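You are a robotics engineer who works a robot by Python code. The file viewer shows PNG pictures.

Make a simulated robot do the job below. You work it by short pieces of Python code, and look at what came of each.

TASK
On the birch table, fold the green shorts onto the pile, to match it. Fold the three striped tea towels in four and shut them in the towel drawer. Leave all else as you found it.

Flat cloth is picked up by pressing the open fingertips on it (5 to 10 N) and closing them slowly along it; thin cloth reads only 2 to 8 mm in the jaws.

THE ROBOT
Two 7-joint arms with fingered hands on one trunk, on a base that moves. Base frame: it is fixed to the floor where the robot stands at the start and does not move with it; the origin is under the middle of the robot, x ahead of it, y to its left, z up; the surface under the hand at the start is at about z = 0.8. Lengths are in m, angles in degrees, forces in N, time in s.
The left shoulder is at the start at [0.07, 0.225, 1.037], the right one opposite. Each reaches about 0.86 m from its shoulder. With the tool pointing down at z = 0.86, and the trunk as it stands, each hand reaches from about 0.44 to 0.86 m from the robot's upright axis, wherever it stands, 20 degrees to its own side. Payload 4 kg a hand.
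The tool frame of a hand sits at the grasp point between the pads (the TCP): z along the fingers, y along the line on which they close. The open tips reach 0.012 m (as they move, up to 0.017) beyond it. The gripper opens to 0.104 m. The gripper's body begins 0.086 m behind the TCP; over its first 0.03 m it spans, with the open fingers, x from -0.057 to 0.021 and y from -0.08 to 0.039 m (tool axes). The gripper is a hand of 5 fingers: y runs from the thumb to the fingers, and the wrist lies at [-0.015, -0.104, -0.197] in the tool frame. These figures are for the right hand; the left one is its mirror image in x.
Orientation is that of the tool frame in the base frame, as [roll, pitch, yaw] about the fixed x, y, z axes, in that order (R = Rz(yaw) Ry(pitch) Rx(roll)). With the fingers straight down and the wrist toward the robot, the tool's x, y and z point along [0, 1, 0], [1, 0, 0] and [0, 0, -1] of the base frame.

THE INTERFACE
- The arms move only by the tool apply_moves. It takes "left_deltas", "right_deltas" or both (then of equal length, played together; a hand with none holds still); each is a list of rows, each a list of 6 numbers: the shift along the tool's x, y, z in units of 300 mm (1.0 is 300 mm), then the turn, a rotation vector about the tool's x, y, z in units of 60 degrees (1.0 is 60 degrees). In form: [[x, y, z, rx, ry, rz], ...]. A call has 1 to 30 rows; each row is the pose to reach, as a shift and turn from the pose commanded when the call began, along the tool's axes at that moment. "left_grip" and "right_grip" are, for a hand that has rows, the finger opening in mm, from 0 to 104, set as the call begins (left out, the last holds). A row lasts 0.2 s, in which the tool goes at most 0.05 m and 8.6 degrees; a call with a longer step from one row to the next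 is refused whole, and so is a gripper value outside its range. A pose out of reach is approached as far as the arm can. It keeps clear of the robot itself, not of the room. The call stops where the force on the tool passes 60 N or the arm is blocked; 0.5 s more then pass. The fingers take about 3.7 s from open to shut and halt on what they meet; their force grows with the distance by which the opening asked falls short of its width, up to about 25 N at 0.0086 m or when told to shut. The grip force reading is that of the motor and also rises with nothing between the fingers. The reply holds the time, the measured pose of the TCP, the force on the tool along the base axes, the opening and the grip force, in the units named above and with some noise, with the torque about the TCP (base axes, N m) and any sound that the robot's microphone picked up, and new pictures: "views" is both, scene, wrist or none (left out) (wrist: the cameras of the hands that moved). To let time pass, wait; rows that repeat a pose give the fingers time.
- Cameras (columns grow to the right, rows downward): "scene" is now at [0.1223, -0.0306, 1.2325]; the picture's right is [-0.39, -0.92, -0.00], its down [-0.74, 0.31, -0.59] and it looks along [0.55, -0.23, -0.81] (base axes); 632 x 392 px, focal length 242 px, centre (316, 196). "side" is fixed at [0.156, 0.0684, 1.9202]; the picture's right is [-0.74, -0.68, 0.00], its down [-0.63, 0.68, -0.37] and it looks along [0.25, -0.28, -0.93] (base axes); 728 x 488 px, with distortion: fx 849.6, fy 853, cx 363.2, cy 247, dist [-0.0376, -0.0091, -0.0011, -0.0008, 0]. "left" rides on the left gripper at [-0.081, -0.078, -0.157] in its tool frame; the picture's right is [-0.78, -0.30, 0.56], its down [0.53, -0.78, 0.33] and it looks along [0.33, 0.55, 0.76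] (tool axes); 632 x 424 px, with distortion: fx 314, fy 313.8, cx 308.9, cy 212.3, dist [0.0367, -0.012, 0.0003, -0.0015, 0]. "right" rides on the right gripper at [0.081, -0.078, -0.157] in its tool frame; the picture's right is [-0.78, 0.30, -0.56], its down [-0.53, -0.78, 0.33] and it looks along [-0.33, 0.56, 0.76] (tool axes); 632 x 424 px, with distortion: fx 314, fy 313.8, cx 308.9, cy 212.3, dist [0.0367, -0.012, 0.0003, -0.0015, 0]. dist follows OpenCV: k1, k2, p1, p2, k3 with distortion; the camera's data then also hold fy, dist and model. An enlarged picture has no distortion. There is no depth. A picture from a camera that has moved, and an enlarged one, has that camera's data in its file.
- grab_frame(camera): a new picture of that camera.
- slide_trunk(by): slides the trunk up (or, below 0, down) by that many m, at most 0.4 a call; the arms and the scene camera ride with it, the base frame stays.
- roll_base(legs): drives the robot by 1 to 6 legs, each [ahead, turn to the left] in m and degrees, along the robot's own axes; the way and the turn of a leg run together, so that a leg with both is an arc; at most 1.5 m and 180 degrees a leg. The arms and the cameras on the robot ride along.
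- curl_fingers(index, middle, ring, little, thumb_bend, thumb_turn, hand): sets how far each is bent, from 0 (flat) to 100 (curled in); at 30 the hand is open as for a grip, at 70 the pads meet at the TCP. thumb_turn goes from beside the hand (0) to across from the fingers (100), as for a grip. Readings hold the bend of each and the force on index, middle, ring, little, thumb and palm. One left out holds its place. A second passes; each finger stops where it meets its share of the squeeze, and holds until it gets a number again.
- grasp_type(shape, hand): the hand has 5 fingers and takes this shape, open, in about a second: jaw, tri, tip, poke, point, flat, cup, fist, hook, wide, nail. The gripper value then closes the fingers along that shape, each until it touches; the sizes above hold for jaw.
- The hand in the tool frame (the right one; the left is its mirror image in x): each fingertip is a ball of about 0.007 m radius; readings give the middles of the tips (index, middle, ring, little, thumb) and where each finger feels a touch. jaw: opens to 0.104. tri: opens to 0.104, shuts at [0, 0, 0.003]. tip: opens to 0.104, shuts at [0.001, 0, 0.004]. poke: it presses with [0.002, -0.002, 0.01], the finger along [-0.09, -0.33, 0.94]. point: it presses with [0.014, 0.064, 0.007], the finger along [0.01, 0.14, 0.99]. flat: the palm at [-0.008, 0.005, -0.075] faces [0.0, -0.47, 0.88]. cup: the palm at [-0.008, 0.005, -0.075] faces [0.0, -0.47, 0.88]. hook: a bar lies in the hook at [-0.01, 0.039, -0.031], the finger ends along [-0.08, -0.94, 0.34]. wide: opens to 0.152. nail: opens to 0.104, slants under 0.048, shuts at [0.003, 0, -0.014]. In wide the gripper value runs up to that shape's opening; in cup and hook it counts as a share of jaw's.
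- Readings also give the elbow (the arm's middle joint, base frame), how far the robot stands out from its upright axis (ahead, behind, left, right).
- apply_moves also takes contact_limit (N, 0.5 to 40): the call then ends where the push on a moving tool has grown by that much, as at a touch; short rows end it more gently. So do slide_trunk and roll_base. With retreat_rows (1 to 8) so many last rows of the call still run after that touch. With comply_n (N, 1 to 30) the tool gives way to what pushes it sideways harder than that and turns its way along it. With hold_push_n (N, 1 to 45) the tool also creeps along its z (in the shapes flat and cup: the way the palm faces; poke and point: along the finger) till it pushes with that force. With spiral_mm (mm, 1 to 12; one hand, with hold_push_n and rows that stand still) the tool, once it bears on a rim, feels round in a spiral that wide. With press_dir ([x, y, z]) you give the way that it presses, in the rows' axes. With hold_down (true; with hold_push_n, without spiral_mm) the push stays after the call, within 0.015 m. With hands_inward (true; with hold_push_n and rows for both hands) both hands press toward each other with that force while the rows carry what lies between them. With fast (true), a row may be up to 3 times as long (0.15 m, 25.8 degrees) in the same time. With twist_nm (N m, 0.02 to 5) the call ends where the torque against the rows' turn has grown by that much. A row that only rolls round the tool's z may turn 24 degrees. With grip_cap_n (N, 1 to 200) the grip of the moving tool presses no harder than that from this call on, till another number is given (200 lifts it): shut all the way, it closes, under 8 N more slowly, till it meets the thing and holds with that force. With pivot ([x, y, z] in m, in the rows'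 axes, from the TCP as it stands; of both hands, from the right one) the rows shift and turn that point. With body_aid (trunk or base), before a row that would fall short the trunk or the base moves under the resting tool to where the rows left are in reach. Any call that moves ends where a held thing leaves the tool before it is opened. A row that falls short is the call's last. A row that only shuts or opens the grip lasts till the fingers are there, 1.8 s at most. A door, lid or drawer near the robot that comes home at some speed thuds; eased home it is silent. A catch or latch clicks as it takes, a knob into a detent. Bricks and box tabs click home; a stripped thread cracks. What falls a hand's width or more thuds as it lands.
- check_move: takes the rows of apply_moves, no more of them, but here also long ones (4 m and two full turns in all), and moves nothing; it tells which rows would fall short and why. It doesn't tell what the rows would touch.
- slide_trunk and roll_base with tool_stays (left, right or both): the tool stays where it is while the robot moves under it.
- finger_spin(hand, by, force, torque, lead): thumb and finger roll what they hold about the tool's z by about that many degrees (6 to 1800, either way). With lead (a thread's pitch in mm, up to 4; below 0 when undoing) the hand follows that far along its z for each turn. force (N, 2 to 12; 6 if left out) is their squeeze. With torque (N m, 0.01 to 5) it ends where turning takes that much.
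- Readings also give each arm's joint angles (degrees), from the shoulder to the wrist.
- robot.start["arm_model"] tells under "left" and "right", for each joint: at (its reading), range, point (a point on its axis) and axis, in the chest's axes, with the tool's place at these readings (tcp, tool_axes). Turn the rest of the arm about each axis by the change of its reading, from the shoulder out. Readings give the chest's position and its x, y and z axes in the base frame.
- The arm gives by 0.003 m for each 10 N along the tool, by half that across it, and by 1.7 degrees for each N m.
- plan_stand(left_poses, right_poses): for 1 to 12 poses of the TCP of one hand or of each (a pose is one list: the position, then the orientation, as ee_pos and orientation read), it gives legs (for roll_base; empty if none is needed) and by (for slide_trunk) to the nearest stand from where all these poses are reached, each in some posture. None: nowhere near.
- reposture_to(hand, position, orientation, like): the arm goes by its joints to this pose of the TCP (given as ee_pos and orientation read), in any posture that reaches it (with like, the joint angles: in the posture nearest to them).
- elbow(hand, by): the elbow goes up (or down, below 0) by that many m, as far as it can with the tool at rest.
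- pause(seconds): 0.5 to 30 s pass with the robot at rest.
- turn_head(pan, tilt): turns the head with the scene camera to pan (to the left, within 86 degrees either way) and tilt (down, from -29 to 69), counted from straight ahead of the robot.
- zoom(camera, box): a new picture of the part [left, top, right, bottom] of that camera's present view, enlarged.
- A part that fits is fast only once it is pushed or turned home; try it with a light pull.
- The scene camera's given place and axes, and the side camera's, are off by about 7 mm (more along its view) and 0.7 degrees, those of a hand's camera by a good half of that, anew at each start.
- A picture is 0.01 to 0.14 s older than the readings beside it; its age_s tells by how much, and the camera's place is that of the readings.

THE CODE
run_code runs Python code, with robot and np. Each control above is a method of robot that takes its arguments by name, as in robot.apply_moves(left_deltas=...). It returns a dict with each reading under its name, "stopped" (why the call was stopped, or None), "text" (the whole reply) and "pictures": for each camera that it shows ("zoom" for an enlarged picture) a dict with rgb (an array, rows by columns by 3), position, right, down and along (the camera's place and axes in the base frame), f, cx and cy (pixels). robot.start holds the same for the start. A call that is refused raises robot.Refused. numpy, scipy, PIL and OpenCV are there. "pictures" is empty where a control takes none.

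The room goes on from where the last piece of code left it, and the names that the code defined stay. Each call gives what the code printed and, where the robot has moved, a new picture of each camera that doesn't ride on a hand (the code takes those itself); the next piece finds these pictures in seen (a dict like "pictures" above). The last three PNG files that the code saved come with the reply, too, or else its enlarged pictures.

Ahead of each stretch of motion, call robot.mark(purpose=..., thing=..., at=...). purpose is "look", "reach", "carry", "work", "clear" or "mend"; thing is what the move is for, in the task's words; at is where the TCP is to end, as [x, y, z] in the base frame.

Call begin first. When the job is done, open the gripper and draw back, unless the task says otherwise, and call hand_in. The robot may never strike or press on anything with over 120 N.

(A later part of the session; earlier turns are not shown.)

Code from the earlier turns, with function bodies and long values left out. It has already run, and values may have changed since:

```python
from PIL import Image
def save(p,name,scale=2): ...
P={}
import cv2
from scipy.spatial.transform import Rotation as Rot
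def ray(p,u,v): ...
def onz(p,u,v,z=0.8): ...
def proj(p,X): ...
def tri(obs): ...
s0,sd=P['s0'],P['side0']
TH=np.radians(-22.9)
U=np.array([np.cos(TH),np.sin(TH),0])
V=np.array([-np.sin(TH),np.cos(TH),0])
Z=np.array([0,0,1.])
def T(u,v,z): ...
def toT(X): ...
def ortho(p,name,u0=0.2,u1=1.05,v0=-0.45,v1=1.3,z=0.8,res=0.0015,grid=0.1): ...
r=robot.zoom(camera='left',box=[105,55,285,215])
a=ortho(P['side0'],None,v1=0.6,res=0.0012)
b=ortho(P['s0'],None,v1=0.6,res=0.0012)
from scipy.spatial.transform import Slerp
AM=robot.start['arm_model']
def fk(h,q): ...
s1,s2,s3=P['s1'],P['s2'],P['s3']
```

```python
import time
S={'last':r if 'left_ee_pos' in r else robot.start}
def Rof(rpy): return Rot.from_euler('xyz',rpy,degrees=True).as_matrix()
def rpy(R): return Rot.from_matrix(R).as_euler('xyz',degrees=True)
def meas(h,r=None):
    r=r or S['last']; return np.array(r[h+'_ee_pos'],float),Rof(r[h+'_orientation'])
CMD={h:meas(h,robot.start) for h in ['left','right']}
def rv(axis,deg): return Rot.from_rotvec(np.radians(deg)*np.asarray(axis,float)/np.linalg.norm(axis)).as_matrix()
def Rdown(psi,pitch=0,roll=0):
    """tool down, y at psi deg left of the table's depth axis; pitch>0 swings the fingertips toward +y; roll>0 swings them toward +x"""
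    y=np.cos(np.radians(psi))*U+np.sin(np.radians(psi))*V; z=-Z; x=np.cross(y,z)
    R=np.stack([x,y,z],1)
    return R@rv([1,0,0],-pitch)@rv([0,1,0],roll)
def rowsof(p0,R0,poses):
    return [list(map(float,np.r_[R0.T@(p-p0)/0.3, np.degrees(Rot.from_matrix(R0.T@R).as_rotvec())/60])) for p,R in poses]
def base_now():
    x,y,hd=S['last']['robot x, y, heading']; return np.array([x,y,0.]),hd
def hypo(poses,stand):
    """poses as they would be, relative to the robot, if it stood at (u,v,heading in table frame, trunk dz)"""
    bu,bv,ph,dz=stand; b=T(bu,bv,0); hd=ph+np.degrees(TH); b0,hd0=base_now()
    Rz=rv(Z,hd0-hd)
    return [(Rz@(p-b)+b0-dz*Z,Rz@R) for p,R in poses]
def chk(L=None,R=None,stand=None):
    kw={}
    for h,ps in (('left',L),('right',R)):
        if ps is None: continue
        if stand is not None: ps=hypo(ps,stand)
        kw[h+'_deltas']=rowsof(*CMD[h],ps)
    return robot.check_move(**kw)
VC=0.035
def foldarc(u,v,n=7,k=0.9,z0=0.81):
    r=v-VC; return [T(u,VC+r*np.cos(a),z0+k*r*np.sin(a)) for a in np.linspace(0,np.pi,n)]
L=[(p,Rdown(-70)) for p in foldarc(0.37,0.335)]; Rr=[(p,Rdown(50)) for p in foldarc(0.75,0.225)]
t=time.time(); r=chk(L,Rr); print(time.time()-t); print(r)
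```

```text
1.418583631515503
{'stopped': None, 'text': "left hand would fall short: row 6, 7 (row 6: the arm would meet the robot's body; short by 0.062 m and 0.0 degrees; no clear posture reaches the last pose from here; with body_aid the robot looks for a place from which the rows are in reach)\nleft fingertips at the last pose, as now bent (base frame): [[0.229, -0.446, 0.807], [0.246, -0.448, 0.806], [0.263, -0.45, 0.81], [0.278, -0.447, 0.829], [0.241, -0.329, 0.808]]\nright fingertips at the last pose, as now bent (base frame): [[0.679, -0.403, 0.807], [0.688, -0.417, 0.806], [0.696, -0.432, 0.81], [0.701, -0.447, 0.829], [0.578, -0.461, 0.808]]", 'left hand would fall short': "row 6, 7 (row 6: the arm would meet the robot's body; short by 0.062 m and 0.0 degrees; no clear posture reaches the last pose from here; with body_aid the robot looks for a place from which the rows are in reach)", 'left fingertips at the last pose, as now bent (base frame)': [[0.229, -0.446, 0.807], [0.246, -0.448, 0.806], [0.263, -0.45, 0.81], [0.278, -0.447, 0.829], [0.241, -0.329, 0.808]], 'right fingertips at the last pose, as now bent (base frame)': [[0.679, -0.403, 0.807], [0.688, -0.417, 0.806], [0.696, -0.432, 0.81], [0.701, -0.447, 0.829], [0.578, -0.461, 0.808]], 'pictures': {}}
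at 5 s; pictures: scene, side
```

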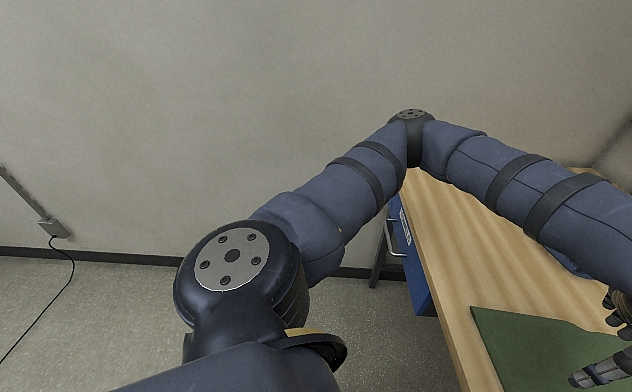

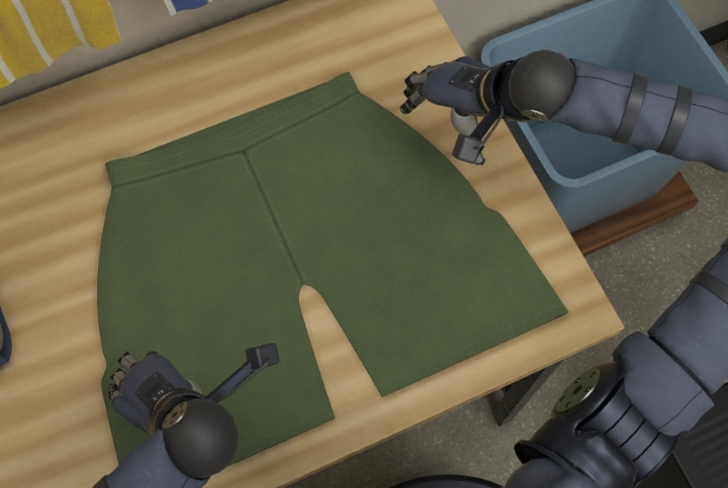

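```python
def short(r):
    return {k[:5]:v[:150] for k,v in r.items() if 'fall short' in k}
for stand in [(0,0,23,0),(0,0,23,0.12),(0,0,10,0),(0,0,10,0.1),(0,0,0,0),(0,0,0,0.1),(0,0,-10,0.05),(0,0,-20,0.05)]:
    for psl,psr in [(-70,45),(-90,30)]:
        L=[(p,Rdown(psl)) for p in foldarc(0.37,0.335)]; Rr=[(p,Rdown(psr)) for p in foldarc(0.75,0.225)]
        print(stand,psl,psr,short(chk(L,Rr,stand)))
```

```text
(0, 0, 23, 0) -70 45 {'left ': "row 6, 7 (row 6: the arm would meet the robot's body; short by 0.062 m and 0.0 degrees; no clear posture reaches the last pose from here; with body_ai"}
(0, 0, 23, 0) -90 30 {'left ': "row 6, 7 (row 6: the arm would meet the robot's body; short by 0.074 m and 0.0 degrees; no clear posture reaches the last pose from here; with body_ai"}
(0, 0, 23, 0.12) -70 45 {'left ': "row 6, 7 (row 6: the arm would meet the robot's body; short by 0.054 m and 0.0 degrees; no clear posture reaches the last pose from here; with body_ai"}
(0, 0, 23, 0.12) -90 30 {'left ': "row 6, 7 (row 6: the arm would meet the robot's body; short by 0.062 m and 0.0 degrees; no clear posture reaches the last pose from here; with body_ai"}
(0, 0, 10, 0) -70 45 {'right': 'row 1, 2, 3 (row 1: joint 4 at its end (1 is at the shoulder); short by 0.043 m and 2.0 degrees; another posture of the arm reaches the last pose; wit'}
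(0, 0, 10, 0) -90 30 {'left ': "row 7 (row 7: the arm would meet the robot's body; short by 0.004 m and 0.0 degrees; no clear posture reaches the last pose from here; it does with th", 'right': 'row 1, 2, 3 (row 1: the arm is stretched; short by 0.036 m and 1.0 degrees; another posture of the arm reaches the last pose; with body_aid the robot '}
(0, 0, 10, 0.1) -70 45 {'left ': "row 7 (row 7: the arm would meet the robot's body; short by 0.021 m and 0.0 degrees; no clear posture reaches the last pose from here; it does with th", 'right': 'row 1, 2, 3 (row 1: the arm is stretched; short by 0.057 m and 4.0 degrees; another posture of the arm reaches the last pose; with body_aid the robot '}
(0, 0, 10, 0.1) -90 30 {'left ': "row 7 (row 7: the arm would meet the robot's body; short by 0.024 m and 0.0 degrees; no clear posture reaches the last pose from here; it does with th", 'right': 'row 1, 2, 3 (row 1: the arm is stretched; short by 0.049 m and 1.0 degrees; another posture of the arm reaches the last pose; with body_aid the robot '}
(0, 0, 0, 0) -70 45 {'right': 'row 1, 2, 3, 4, 5 (row 1: the arm is stretched; short by 0.092 m and 6.0 degrees; another posture of the arm reaches the last pose; with body_aid the '}
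(0, 0, 0, 0) -90 30 {'left ': 'row 6 (row 6: the arm would meet the other arm; short by 0.077 m and 0.0 degrees; another posture of the arm reaches the last pose; with body_aid the ', 'right': "row 1, 2, 3, 4, 6 (row 1: the arm would meet the robot's body; short by 0.087 m and 4.0 degrees; another posture of the arm reaches the last pose; wit"}
(0, 0, 0, 0.1) -70 45 {'right': "row 1, 2, 3, 4 (row 1: the arm would meet the robot's body; short by 0.104 m and 6.0 degrees; another posture of the arm reaches the last pose; with b"}
(0, 0, 0, 0.1) -90 30 {'right': 'row 1, 2, 3, 4 (row 1: the arm is stretched; short by 0.1 m and 4.0 degrees; another posture of the arm reaches the last pose; with body_aid the robot'}
(0, 0, -10, 0.05) -70 45 {'left ': 'row 5 (row 5: the arm would meet the other arm; short by 0.1 m and 0.0 degrees; another posture of the arm reaches the last pose; with body_aid the ro', 'right': "row 1, 2, 3, 4, 5, 6, 7 (row 1: the arm would meet the robot's body; short by 0.151 m and 10.0 degrees; no clear posture reaches the last pose from he"}
(0, 0, -10, 0.05) -90 30 {'left ': 'row 5 (row 5: the arm would meet the other arm; short by 0.105 m and 0.0 degrees; another posture of the arm reaches the last pose; with body_aid the ', 'right': "row 1, 2, 3, 4, 5, 6 (row 1: the arm would meet the robot's body; short by 0.149 m and 7.0 degrees; another posture of the arm reaches the last pose; "}
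(0, 0, -20, 0.05) -70 45 {'left ': 'row 1, 2, 3, 5, 6, 7 (row 1: joint 4 at its end (1 is at the shoulder); short by 0.346 m and 36.0 degrees; another posture of the arm reaches the last', 'right': "row 1, 2, 3, 4, 5, 6, 7 (row 1: the arm would meet the robot's body; short by 0.211 m and 15.0 degrees; no clear posture reaches the last pose from he"}
(0, 0, -20, 0.05) -90 30 {'left ': 'row 1, 5, 6, 7 (row 1: joint 4 at its end (1 is at the shoulder); short by 0.338 m and 50.0 degrees; another posture of the arm reaches the last pose;', 'right': "row 1, 2, 3, 4, 5, 6, 7 (row 1: the arm would meet the robot's body; short by 0.214 m and 12.0 degrees; no clear posture reaches the last pose from he"}
at 5 s; pictures: scene, side
```

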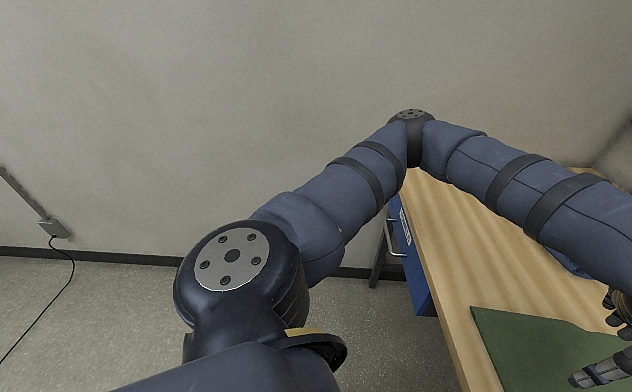

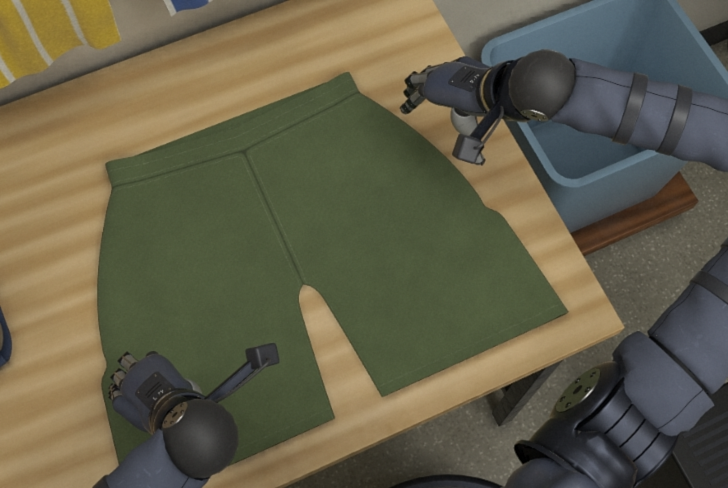

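```python
from scipy.interpolate import CubicSpline, PchipInterpolator
def upd(r):
    if 'left_ee_pos' in r: S['last']=r
    return r
def yawT(R): y=R[:,1]; return np.degrees(np.arctan2(y@V,y@U))
def rep(r,hands=('left','right'),tips=False):
    print('t',r.get('clock'),'stopped:',r.get('stopped'))
    for h in hands:
        p,R=meas(h,r)
        print(' ',h,'T',toT(p),'err mm',np.round(1000*(toT(p)-toT(CMD[h][0])),1),'ang %.1f'%np.degrees(Rot.from_matrix(R.T@CMD[h][1]).magnitude()),'F',np.round(toT(r[h+'_wrist_force']),1),'gap',r[h+'_finger_gap'],'gf',r[h+'_grasp_force'],r[h+'_finger forces'],'q',r[h+'_joint angles'],'elb',np.round(toT(r[h+'_elbow']),2))
        if tips: print('    tips',[list(np.round(toT(p+R@np.array(t)),3)) for t in r[h+'_fingertips']])
    std=set(robot.start.keys())
    for k,v in r.items():
        if k not in std: print('  *',k,':',v)
def dense(start,wps,n=200):
    ps=np.array([start[0]]+[w[0] for w in wps]); Rs=Rot.from_matrix([start[1]]+[w[1] for w in wps])
    return ps,Rs
def plan(W,step=0.04,astep=7.5,ease=True,n=None):
    """W: {hand:[(p,R),...]} same number of waypoints for each hand; smooth synchronous rows"""
    hs=list(W); D={h:dense(CMD[h],W[h]) for h in hs}; m=len(W[hs[0]])
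    seg=np.array([max(max(np.linalg.norm(D[h][0][i+1]-D[h][0][i])/step, np.degrees((D[h][1][i].inv()*D[h][1][i+1]).magnitude())/astep) for h in hs)+1e-6 for i in range(m)])
    ts=np.r_[0,np.cumsum(seg)]; ts/=ts[-1]
    F={h:(PchipInterpolator(ts,np.array([toT(p) for p in D[h][0]])) if m>1 else (lambda s,h=h:np.outer(1-s,toT(D[h][0][0]))+np.outer(s,toT(D[h][0][1]))),Slerp(ts,D[h][1])) for h in hs}
    s=np.linspace(0,1,600); c=np.zeros(599)
    for h in hs:
        pp=F[h][0](s); rr=F[h][1](s)
        c=np.maximum(c,np.maximum(np.linalg.norm(np.diff(pp,axis=0),axis=1)/step,np.degrees((rr[:-1].inv()*rr[1:]).magnitude())/astep))
    c=np.r_[0,np.cumsum(c+1e-9)]
    N=n or int(np.ceil(c[-1]+(1.4 if ease else 0)))
    w=np.ones(N)
    if ease and N>2: w[0]=0.55; w[-1]=0.35; w[-2]=0.75
    si=np.clip(np.interp(np.cumsum(w)/w.sum()*c[-1],c,s),0,1)
    return {h:[(T(*p),R) for p,R in zip(F[h][0](si),F[h][1](si).as_matrix())] for h in hs}
def run(Q,grip=None,quiet=False,**kw):
    hs=list(Q); N=len(Q[hs[0]]); i=0
    while i<N:
        j=min(N,i+30); a=dict(kw)
        for h in hs:
            a[h+'_deltas']=rowsof(*CMD[h],Q[h][i:j])
            if grip and h in grip and i==0: a[h+'_grip']=grip[h]
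        r=upd(robot.apply_moves(**a))
        for h in hs: CMD[h]=Q[h][j-1]
        if r['stopped'] or 'hold_push_n' in kw or 'comply_n' in kw or any(np.linalg.norm(meas(h)[0]-CMD[h][0])>0.006 for h in hs):
            if not quiet: rep(r,hs)
            sync(hs); 
            if r['stopped'] or j==N: return r
        i=j
    if not quiet: rep(r,hs)
    return r
def sync(hs=('left','right')):
    for h in hs:
        p,R=meas(h)
        try:
            c=robot.check_move(**{h+'_deltas':[[0,0,0,0,0,0]]})
            tb=np.array(c[h+' fingertips at the last pose, as now bent (base frame)']); tt=np.array(S['last'][h+'_fingertips'])
            pc=(tb-tt@R.T).mean(0)
            CMD[h]=(pc if np.linalg.norm(pc-p)<0.03 else p,R)
        except Exception as e:
            print('sync',e); CMD[h]=(p,R)
def test(Q):
    N=len(next(iter(Q.values()))); idx=sorted(set(np.linspace(0,N-1,min(N,30)).round().astype(int)))
    return {k[:5]:v for k,v in robot.check_move(**{h+'_deltas':rowsof(*CMD[h],[Q[h][i] for i in idx]) for h in Q}).items() if 'fall short' in k}
def go(W,grip=None,step=0.04,astep=7.5,check=True,**kw):
    Q=plan(W,step,astep)
    if check:
        s=test(Q)
        if s: print('NOT RUN',s); return None
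    return run(Q,grip,**kw)
def mark(p,thing,at): robot.mark(purpose=p,thing=thing,at=[round(float(x),3) for x in at])
def cam(c): return robot.grab_frame(camera=c)['pictures'][c]
def tipsW(h,r=None):
    r=r or S['last']; p,R=meas(h,r); return np.array([p+R@np.array(t) for t in r[h+'_fingertips']])
RL=Rdown(-85); RR=Rdown(78,0,-15)
gl=T(0.36,0.335,0.85); gr=T(0.775,0.215,0.85)
W={'left':[(T(0.375,0.30,0.90),Rdown(-50)),(gl,RL)],'right':[(T(0.72,0.08,0.92),Rdown(50,0,-10)),(gr,RR)]}
Q=plan(W); print(len(Q['left']),test(Q))
if not test(Q):
    mark('reach','the green shorts',gl)
    upd(robot.turn_head(pan=-8,tilt=50))
    r=run(Q,{'left':48,'right':48})
    print(r['left_fingertips'],r['right_fingertips'])
    for c in ['left','right']: P[c]=cam(c); save(P[c],c+'.png')
```

```text
16 {}
t 11.4 stopped: None
  left T [0.3604 0.3347 0.8503] err mm [ 0.4 -0.3  0.3] ang 0.3 F [0.6 1.3 0.9] gap 0.048 gf 0.0 [0.1, 0.0, 0.0, 0.0, 0.1, 0.1] q [78.0, 51.9, -72.0, 100.4, 116.7, -81.2, -60.7] elb [0.08 0.55 1.  ]
  right T [0.7746 0.2148 0.8495] err mm [-0.4 -0.2 -0.5] ang 0.3 F [-0.4  0.5  0.3] gap 0.0477 gf 0.0 [0.0, 0.0, 0.0, 0.0, 0.0, 0.0] q [85.1, 0.2, -43.1, 15.8, 61.9, -61.1, -53.4] elb [ 0.45 -0.04  1.02]
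  * left joints allow a turn about the tool's z of : [130.0, -200.0]
  * right joints allow a turn about the tool's z of : [100.0, 0.0]
[[-0.0066, 0.0315, 0.004], [0.0111, 0.0304, 0.0039], [0.0269, 0.0326, 0.0001], [0.0418, 0.0339, -0.0121], [0.0007, -0.0315, 0.0025]] [[0.0057, 0.0311, 0.0042], [-0.0112, 0.0314, 0.0034], [-0.0277, 0.0322, -0.0005], [-0.0417, 0.0337, -0.012], [-0.0007, -0.0316, 0.0031]]
at 11 s; pictures: scene, side, left.png, right.png
```

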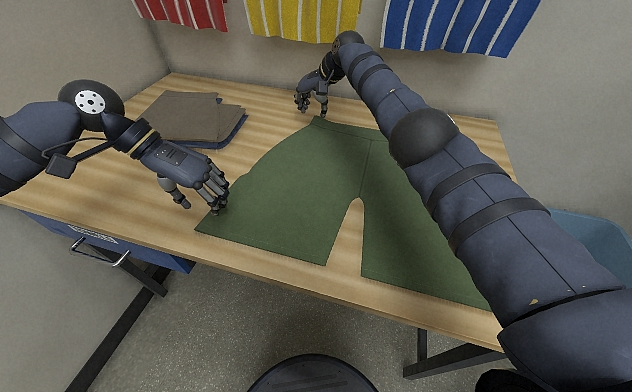

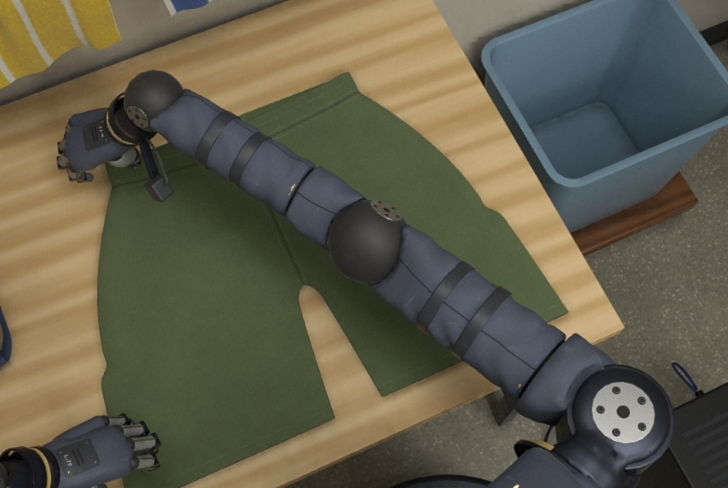

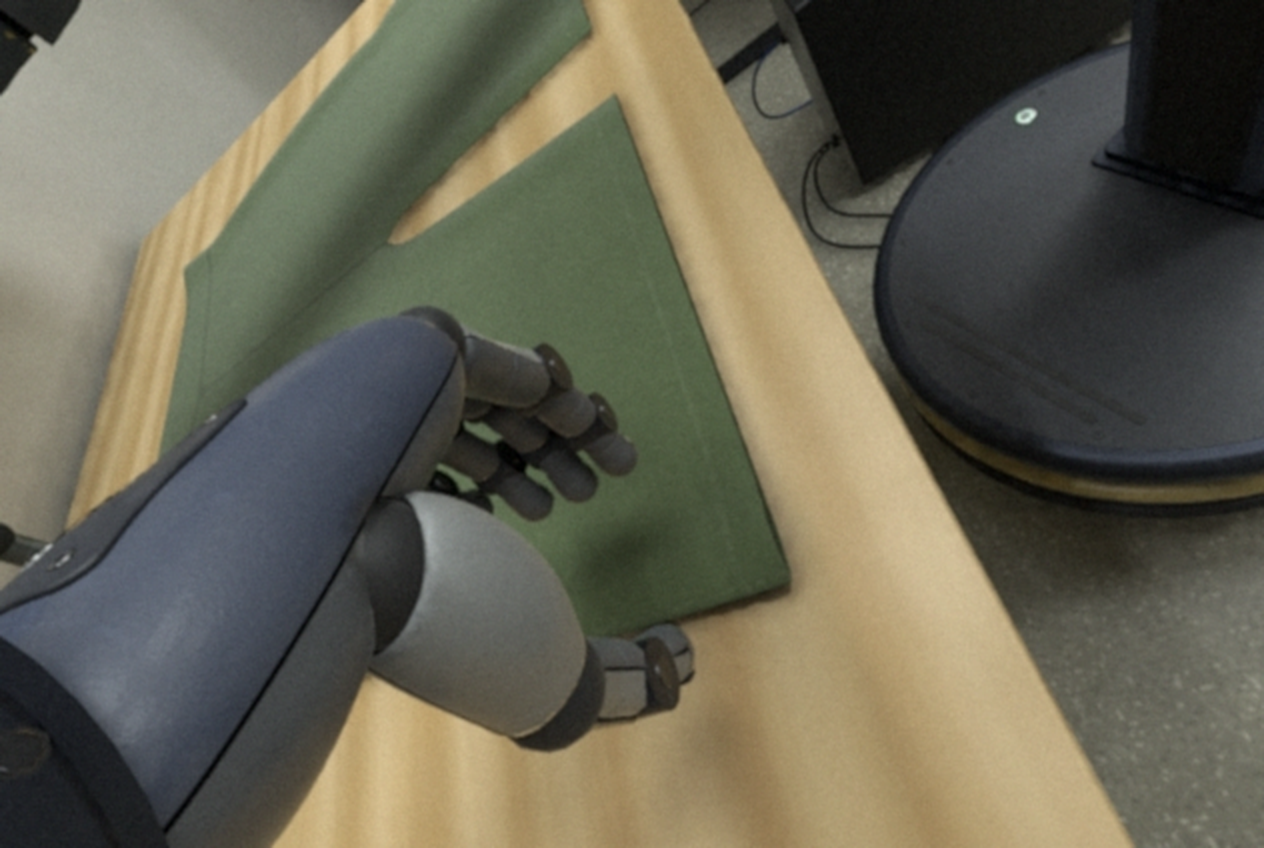

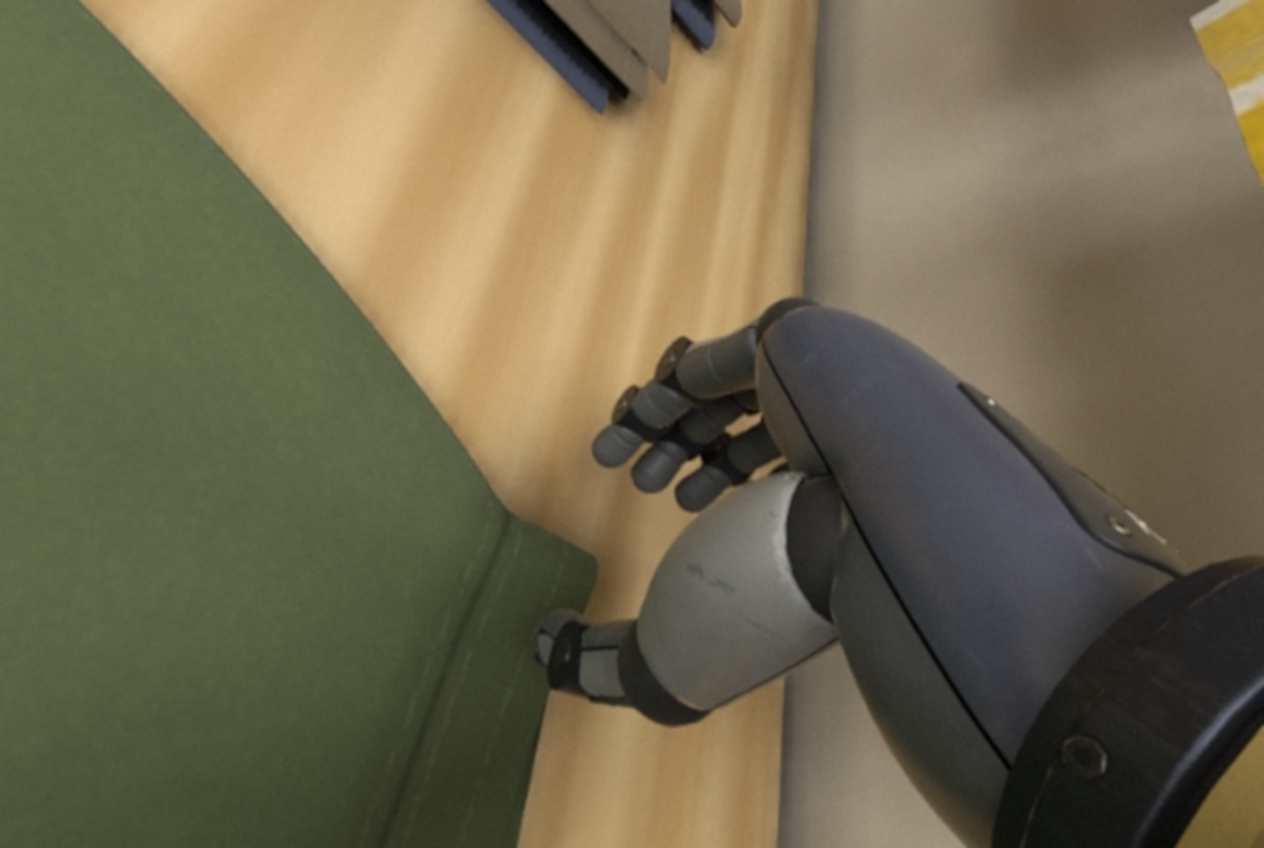

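```python
P['s4']=seen['scene']; P['side4']=seen['side']; P['l4']=P['left']; P['r4']=P['right']; R4=S['last']
for h in ['left','right']:
    print(h,2*proj(P[h],tipsW(h)))
print('hem corner',toT(onz(P['l4'],790/2,588/2,0.803)),tri([(P['l4'],395,294),(P['left0'],270,386)])[1],toT(tri([(P['l4'],395,294),(P['left0'],270,386)])[0]))
print('hem in',toT(onz(P['l4'],616/2,96/2,0.803)))
print('waist corner',toT(onz(P['r4'],597/2,558/2,0.803)),toT(onz(P['r4'],510/2,510/2,0.803)))
X,e=tri([(P['r4'],255,255),(P['side0'],111,187),(P['s0'],245,110)]);print(toT(X),e)
X,e=tri([(P['l4'],94,134),(P['right0'],324,171),(P['side0'],348,72)]);print(toT(X),e)
z=robot.zoom(camera='scene',box=[125,75,260,160])['pictures']['zoom']; P['zp']=z; save(z,'a.png',2)
ortho(z,'b.png',u0=0.45,u1=0.95,v0=0.35,v1=0.9,z=0.83,res=0.0006,grid=0.05)
def overlay(p,X,name,scale=2):
    im=cv2.resize(np.asarray(p['rgb']).astype(np.uint8),None,fx=scale,fy=scale,interpolation=cv2.INTER_CUBIC)
    for u,v in proj(p,np.array(X)).reshape(-1,2): cv2.circle(im,(int(round((u+0.5)*scale-0.5)),int(round((v+0.5)*scale-0.5))),2,(255,0,0),-1)
    if name: Image.fromarray(im).save(name)
    return im
overlay(P['side4'],np.vstack([tipsW('left'),tipsW('right')]),'c.png')
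```

```text
left [[616.4004 448.7457]
 [576.798  478.3325]
 [533.9242 493.2582]
 [477.1197 502.9811]
 [659.4922 642.4014]]
right [[620.381  450.6243]
 [660.3077 475.0976]
 [703.728  494.4854]
 [757.1469 503.0395]
 [573.7077 641.5654]]
hem corner [0.3306 0.3543 0.803 ] [0.0025243673171116807, 0.0025243673171114864] [0.3284 0.3533 0.8024]
hem in [0.3232 0.0721 0.803 ]
waist corner [0.8148 0.2234 0.803 ] [0.7685 0.2266 0.803 ]
[0.7745 0.2337 0.7919] [0.0034856002860770394, 0.001502980162443369, 0.002685134125404549]
[ 0.7986 -0.1654  0.8085] [0.0008335607302951769, 0.0029163135779187205, 0.003497219029884802]
at 11 s; pictures: a.png, b.png, c.png
```

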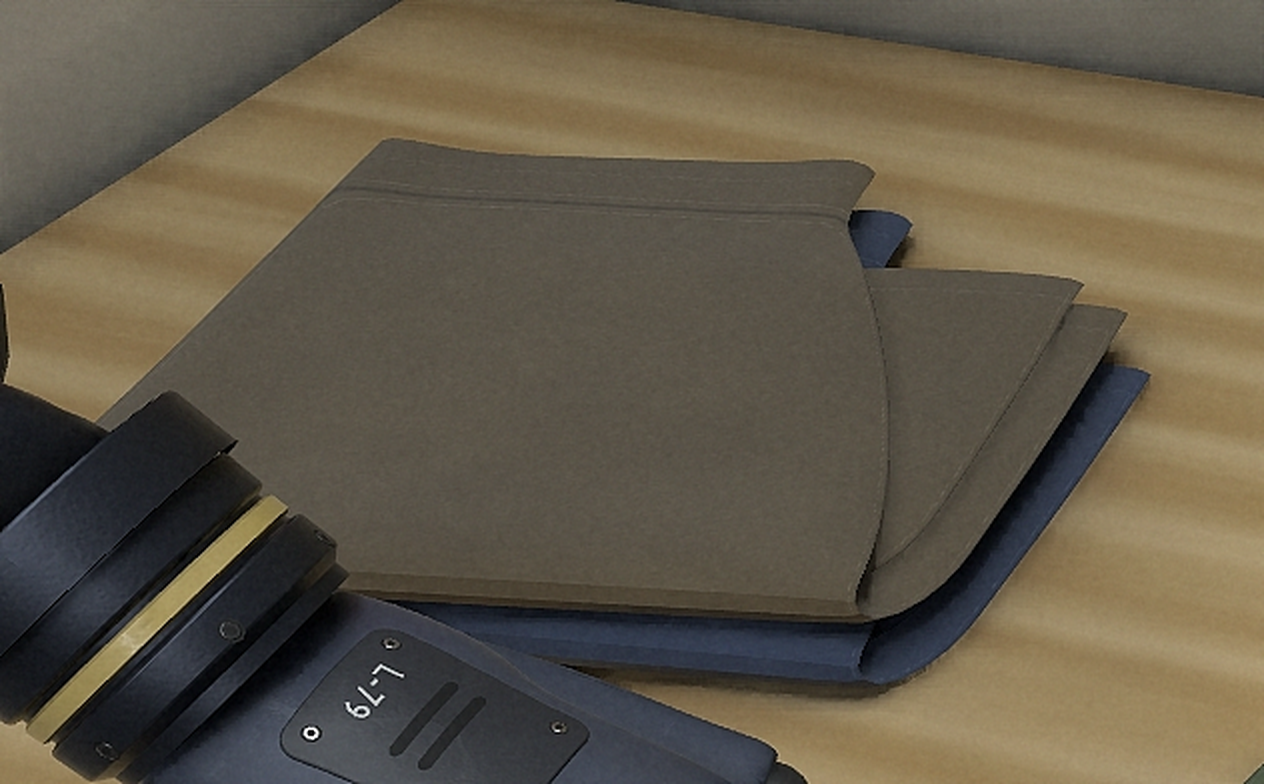

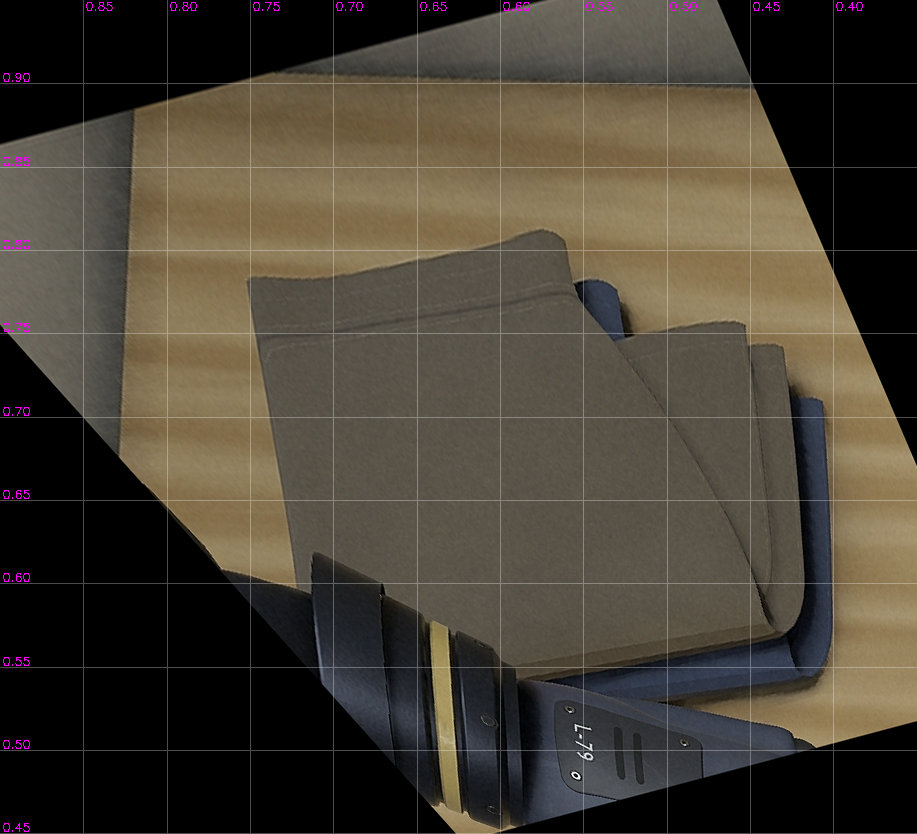

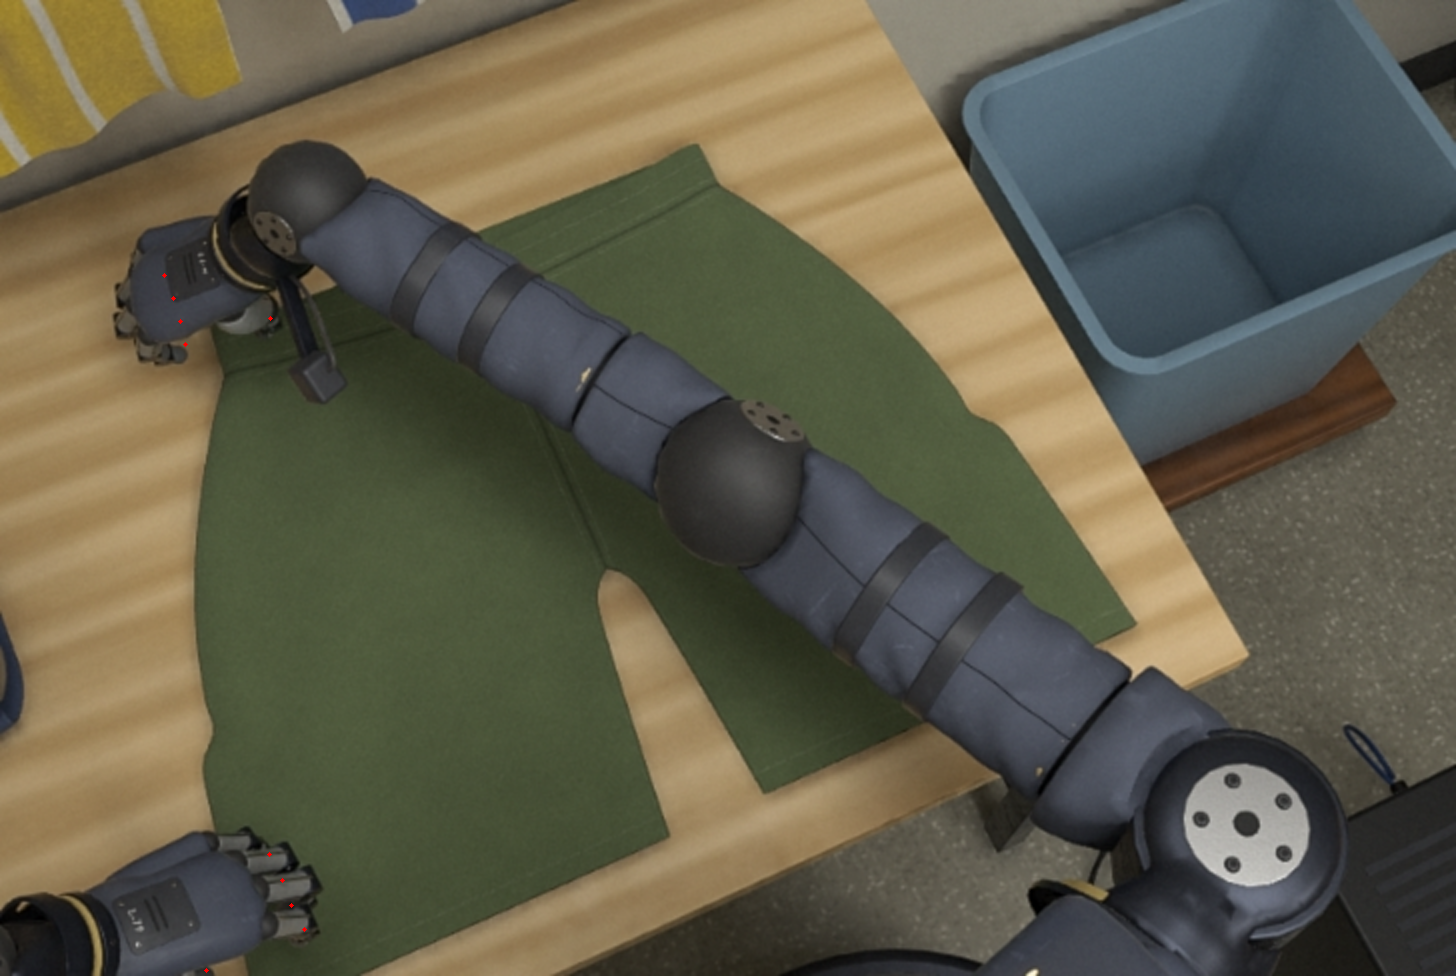

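```python
gl=T(0.36,0.334,0.824); gr=T(0.775,0.212,0.824)
mark('reach','the green shorts',gl-0.01*Z)
r=go({'left':[(gl,RL)],'right':[(gr,RR)]},step=0.02,quiet=True)
r=run({h:[CMD[h]]*8 for h in CMD},hold_push_n=7)
rep(r,tips=True); print(r['text'][-900:]); print({h:toT(CMD[h][0]) for h in CMD})
for c in ['left','right']: P[c]=cam(c); save(P[c],c+'.png')
```

```text
t 14.4 stopped: None
  left T [0.3591 0.3338 0.8129] err mm [ -0.9  -0.2 -11.1] ang 0.4 F [1.5 1.  4.6] gap 0.0477 gf 0.1 [0.0, 0.1, 0.1, 0.0, 0.0, 0.1] q [73.8, 52.1, -73.0, 100.5, 113.9, -77.9, -63.1] elb [0.07 0.55 0.98]
  right T [0.7765 0.2125 0.8145] err mm [ 1.5  0.5 -9.5] ang 0.5 F [-0.1  0.7  6.2] gap 0.048 gf 0.1 [3.9, 0.0, 0.1, 0.1, 0.0, 0.1] q [83.0, -0.8, -42.1, 12.3, 61.9, -57.2, -57.0] elb [ 0.45 -0.04  1.01]
  * left_mean force : [1.15, -0.54, 1.66]
  * right_mean force : [0.29, 0.8, 2.51]
  * right_touch : [[0.01, 0.0331, 0.012], None, None, None, None]
  * right hand out of reach, approached as far as the arm can : row 8 (row 8: the arm is stretched; short by 0.0 m and 0.0 degrees)
  * left joints allow a turn about the tool's z of : [130.0, -200.0]
  * right joints allow a turn about the tool's z of : [0.0, 0.0]
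t 14.4 stopped: None
  left T [0.3591 0.3338 0.8129] err mm [-0.4 -0.2  2.1] ang 0.0 F [1.5 1.  4.6] gap 0.0477 gf 0.1 [0.0, 0.1, 0.1, 0.0, 0.0, 0.1] q [73.8, 52.1, -73.0, 100.5, 113.9, -77.9, -63.1] elb [0.07 0.55 0.98]
    tips [[np.float64(0.355), np.float64(0.302), np.float64(0.809)], [np.float64(0.373), np.float64(0.304), np.float64(0.809)], [np.float64(0.389), np.float64(0.304), np.float64(0.813)], [np.float64(0.404), np.float64(0.304), np.float64(0.825)], [np.float64(0.357), np.float64(0.365), np.float64(0.81)]]
  right T [0.7765 0.2125 0.8145] err mm [-1.7  1.2  4.8] ang 0.0 F [-0.1  0.7  6.2] gap 0.048 gf 0.1 [3.9, 0.0, 0.1, 0.1, 0.0, 0.1] q [83.0, -0.8, -42.1, 12.3, 61.9, -57.2, -57.0] elb [ 0.45 -0.04  1.01]
    tips [[np.float64(0.779), np.float64(0.244), np.float64(0.809)], [np.float64(0.794), np.float64(0.241), np.float64(0.814)], [np.float64(0.809), np.float64(0.238), np.float64(0.823)], [np.float64(0.82), np.float64(0.238), np.float64(0.837)], [np.float64(0.771), np.float64(0.181), np.float64(0.812)]]
  * left_mean force : [1.15, -0.54, 1.66]
  * right_mean force : [0.29, 0.8, 2.51]
  * right_touch : [[0.01, 0.0331, 0.012], None, None, None, None]
  * right hand out of reach, approached as far as the arm can : row 8 (row 8: the arm is stretched; short by 0.0 m and 0.0 degrees)
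  * left joints allow a turn about the tool's z of : [130.0, -200.0]
  * right joints allow a turn about the tool's z of : [0.0, 0.0]
0, 51.0, 100.0]
right_finger forces: [3.9, 0.0, 0.1, 0.1, 0.0, 0.1]
right_fingertips: [[0.0057, 0.0311, 0.0042], [-0.0112, 0.0314, 0.0034], [-0.0277, 0.0322, -0.0005], [-0.0417, 0.0337, -0.012], [-0.0007, -0.0316, 0.0031]]
right_touch: [[0.01, 0.0331, 0.012], -, -, -, -]
right_joint angles: [83.0, -0.8, -42.1, 12.3, 61.9, -57.2, -57.0]
right_elbow: [0.399, -0.207, 1.011]
right hand out of reach, approached as far as the arm can: row 8 (row 8: the arm is stretched; short by 0.0 m and 0.0 degrees)
left joints allow a turn about the tool's z of: [130.0, -200.0]
right joints allow a turn about the tool's z of: [0.0, 0.0]
trunk travel left (down, up): [-0.532, 0.408]
robot x, y, heading: [-0.0007, -0.0017, 0.3]
stands out: [0.86, 0.27, 0.55, 0.31]
chest position: [-0.001, 0.0002, 1.0364]
chest axes: [[1.0, 0.0, 0.0011], [0.0, 1.0, -0.0002], [-0.0011, 0.0002, 1.0]]
head pan, tilt: [-8.0, 50.1]
{'left': array([0.3596, 0.334 , 0.8108]), 'right': array([0.7782, 0.2113, 0.8097])}
at 14 s; pictures: scene, side, left.png, right.png
```

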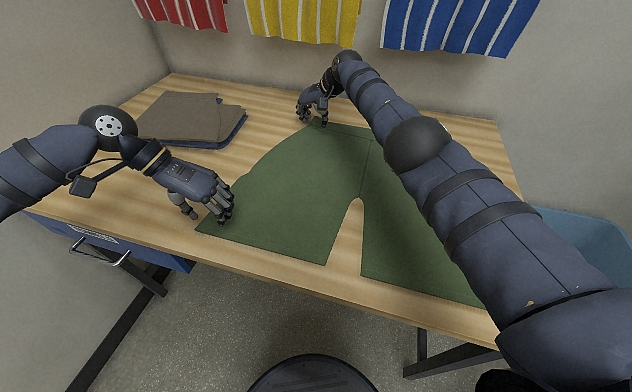

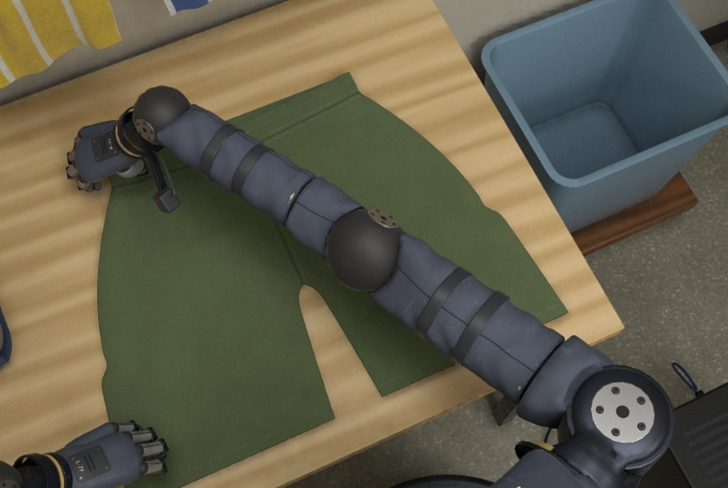

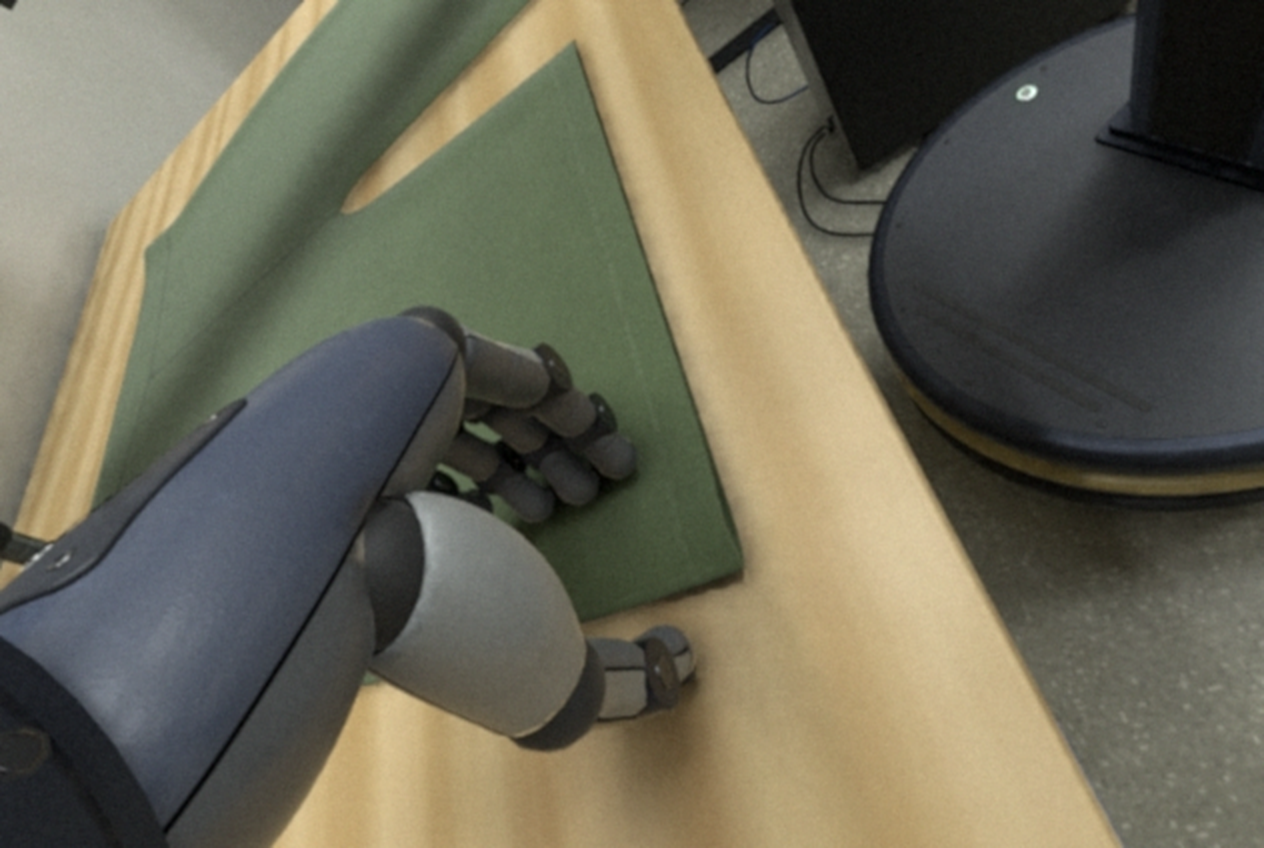

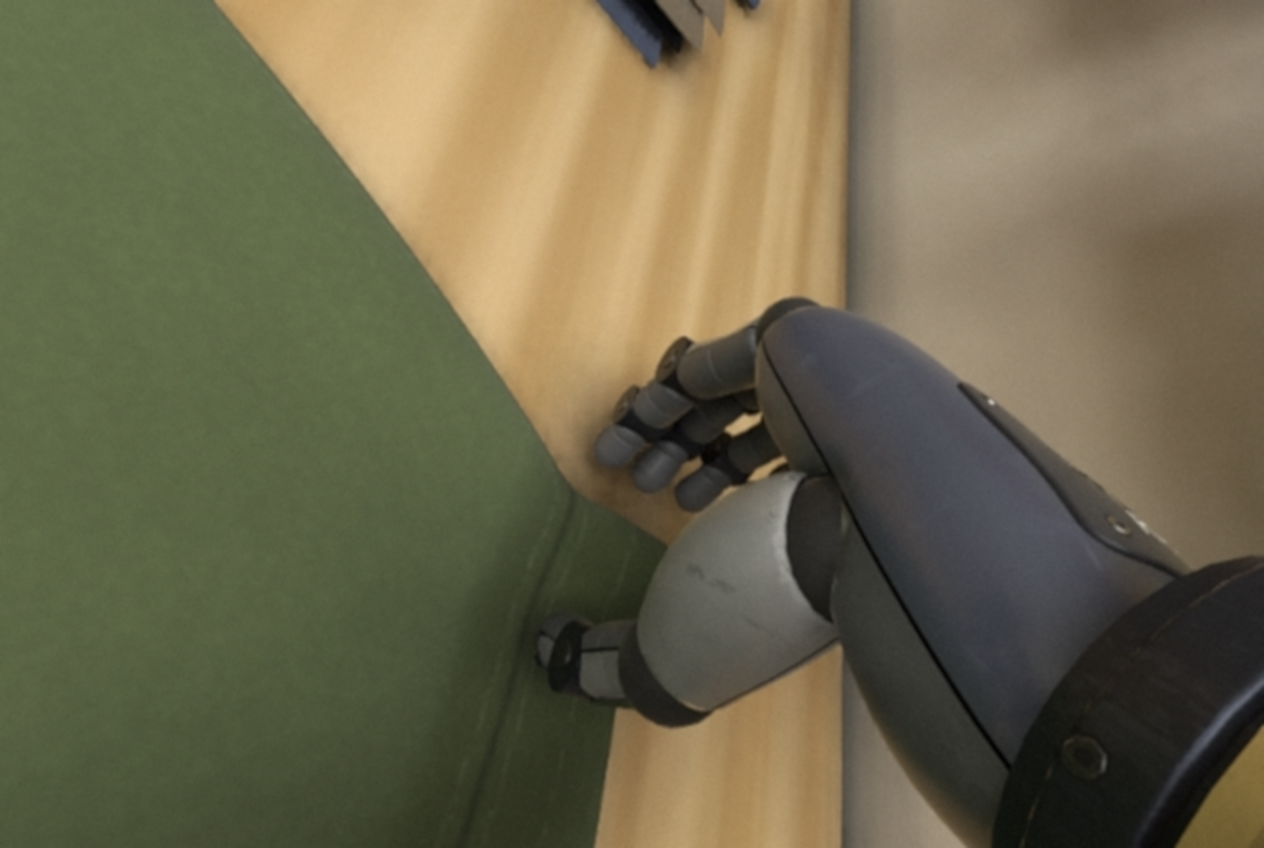

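```python
def pinch(shift,n=9,extra=4,push=7,grip=0,**kw):
    Q={}
    for h,d in shift.items():
        p,R=CMD[h]; Q[h]=[(p+np.asarray(d)*min(1,(i+1)/n),R) for i in range(n+extra)]
    return run(Q,{h:grip for h in shift},hold_push_n=push,**kw)
mark('work','the green shorts',CMD['left'][0]-0.015*V)
r=pinch({'left':0.015*RL[:,1],'right':-0.015*RR[:,1]})
for c in ['left','right']: P[c]=cam(c); save(P[c],c+'.png')
```

```text
t 17.5 stopped: None
  left T [0.3601 0.3186 0.8124] err mm [-0.8 -0.4  1.6] ang 0.1 F [0.3 0.7 6.6] gap 0.0 gf 24.8 [0.1, 0.1, 0.0, 0.0, 0.0, 0.0] q [73.6, 50.8, -73.0, 101.8, 113.0, -76.9, -60.7] elb [0.08 0.54 0.98]
  right T [0.7735 0.1973 0.8154] err mm [-1.6  0.7  5.7] ang 0.3 F [-0.9  0.9  7.1] gap 0.0 gf 25.6 [0.1, 0.0, 0.0, 0.1, 0.0, 0.1] q [77.9, 5.3, -43.1, 26.9, 60.1, -61.2, -50.3] elb [ 0.46 -0.07  0.98]
  * left_mean force : [0.41, 0.8, 6.46]
  * right_mean force : [-0.59, 1.63, 7.06]
  * left joints allow a turn about the tool's z of : [130.0, -200.0]
  * right joints allow a turn about the tool's z of : [100.0, 0.0]
at 18 s; pictures: scene, side, left.png, right.png
```

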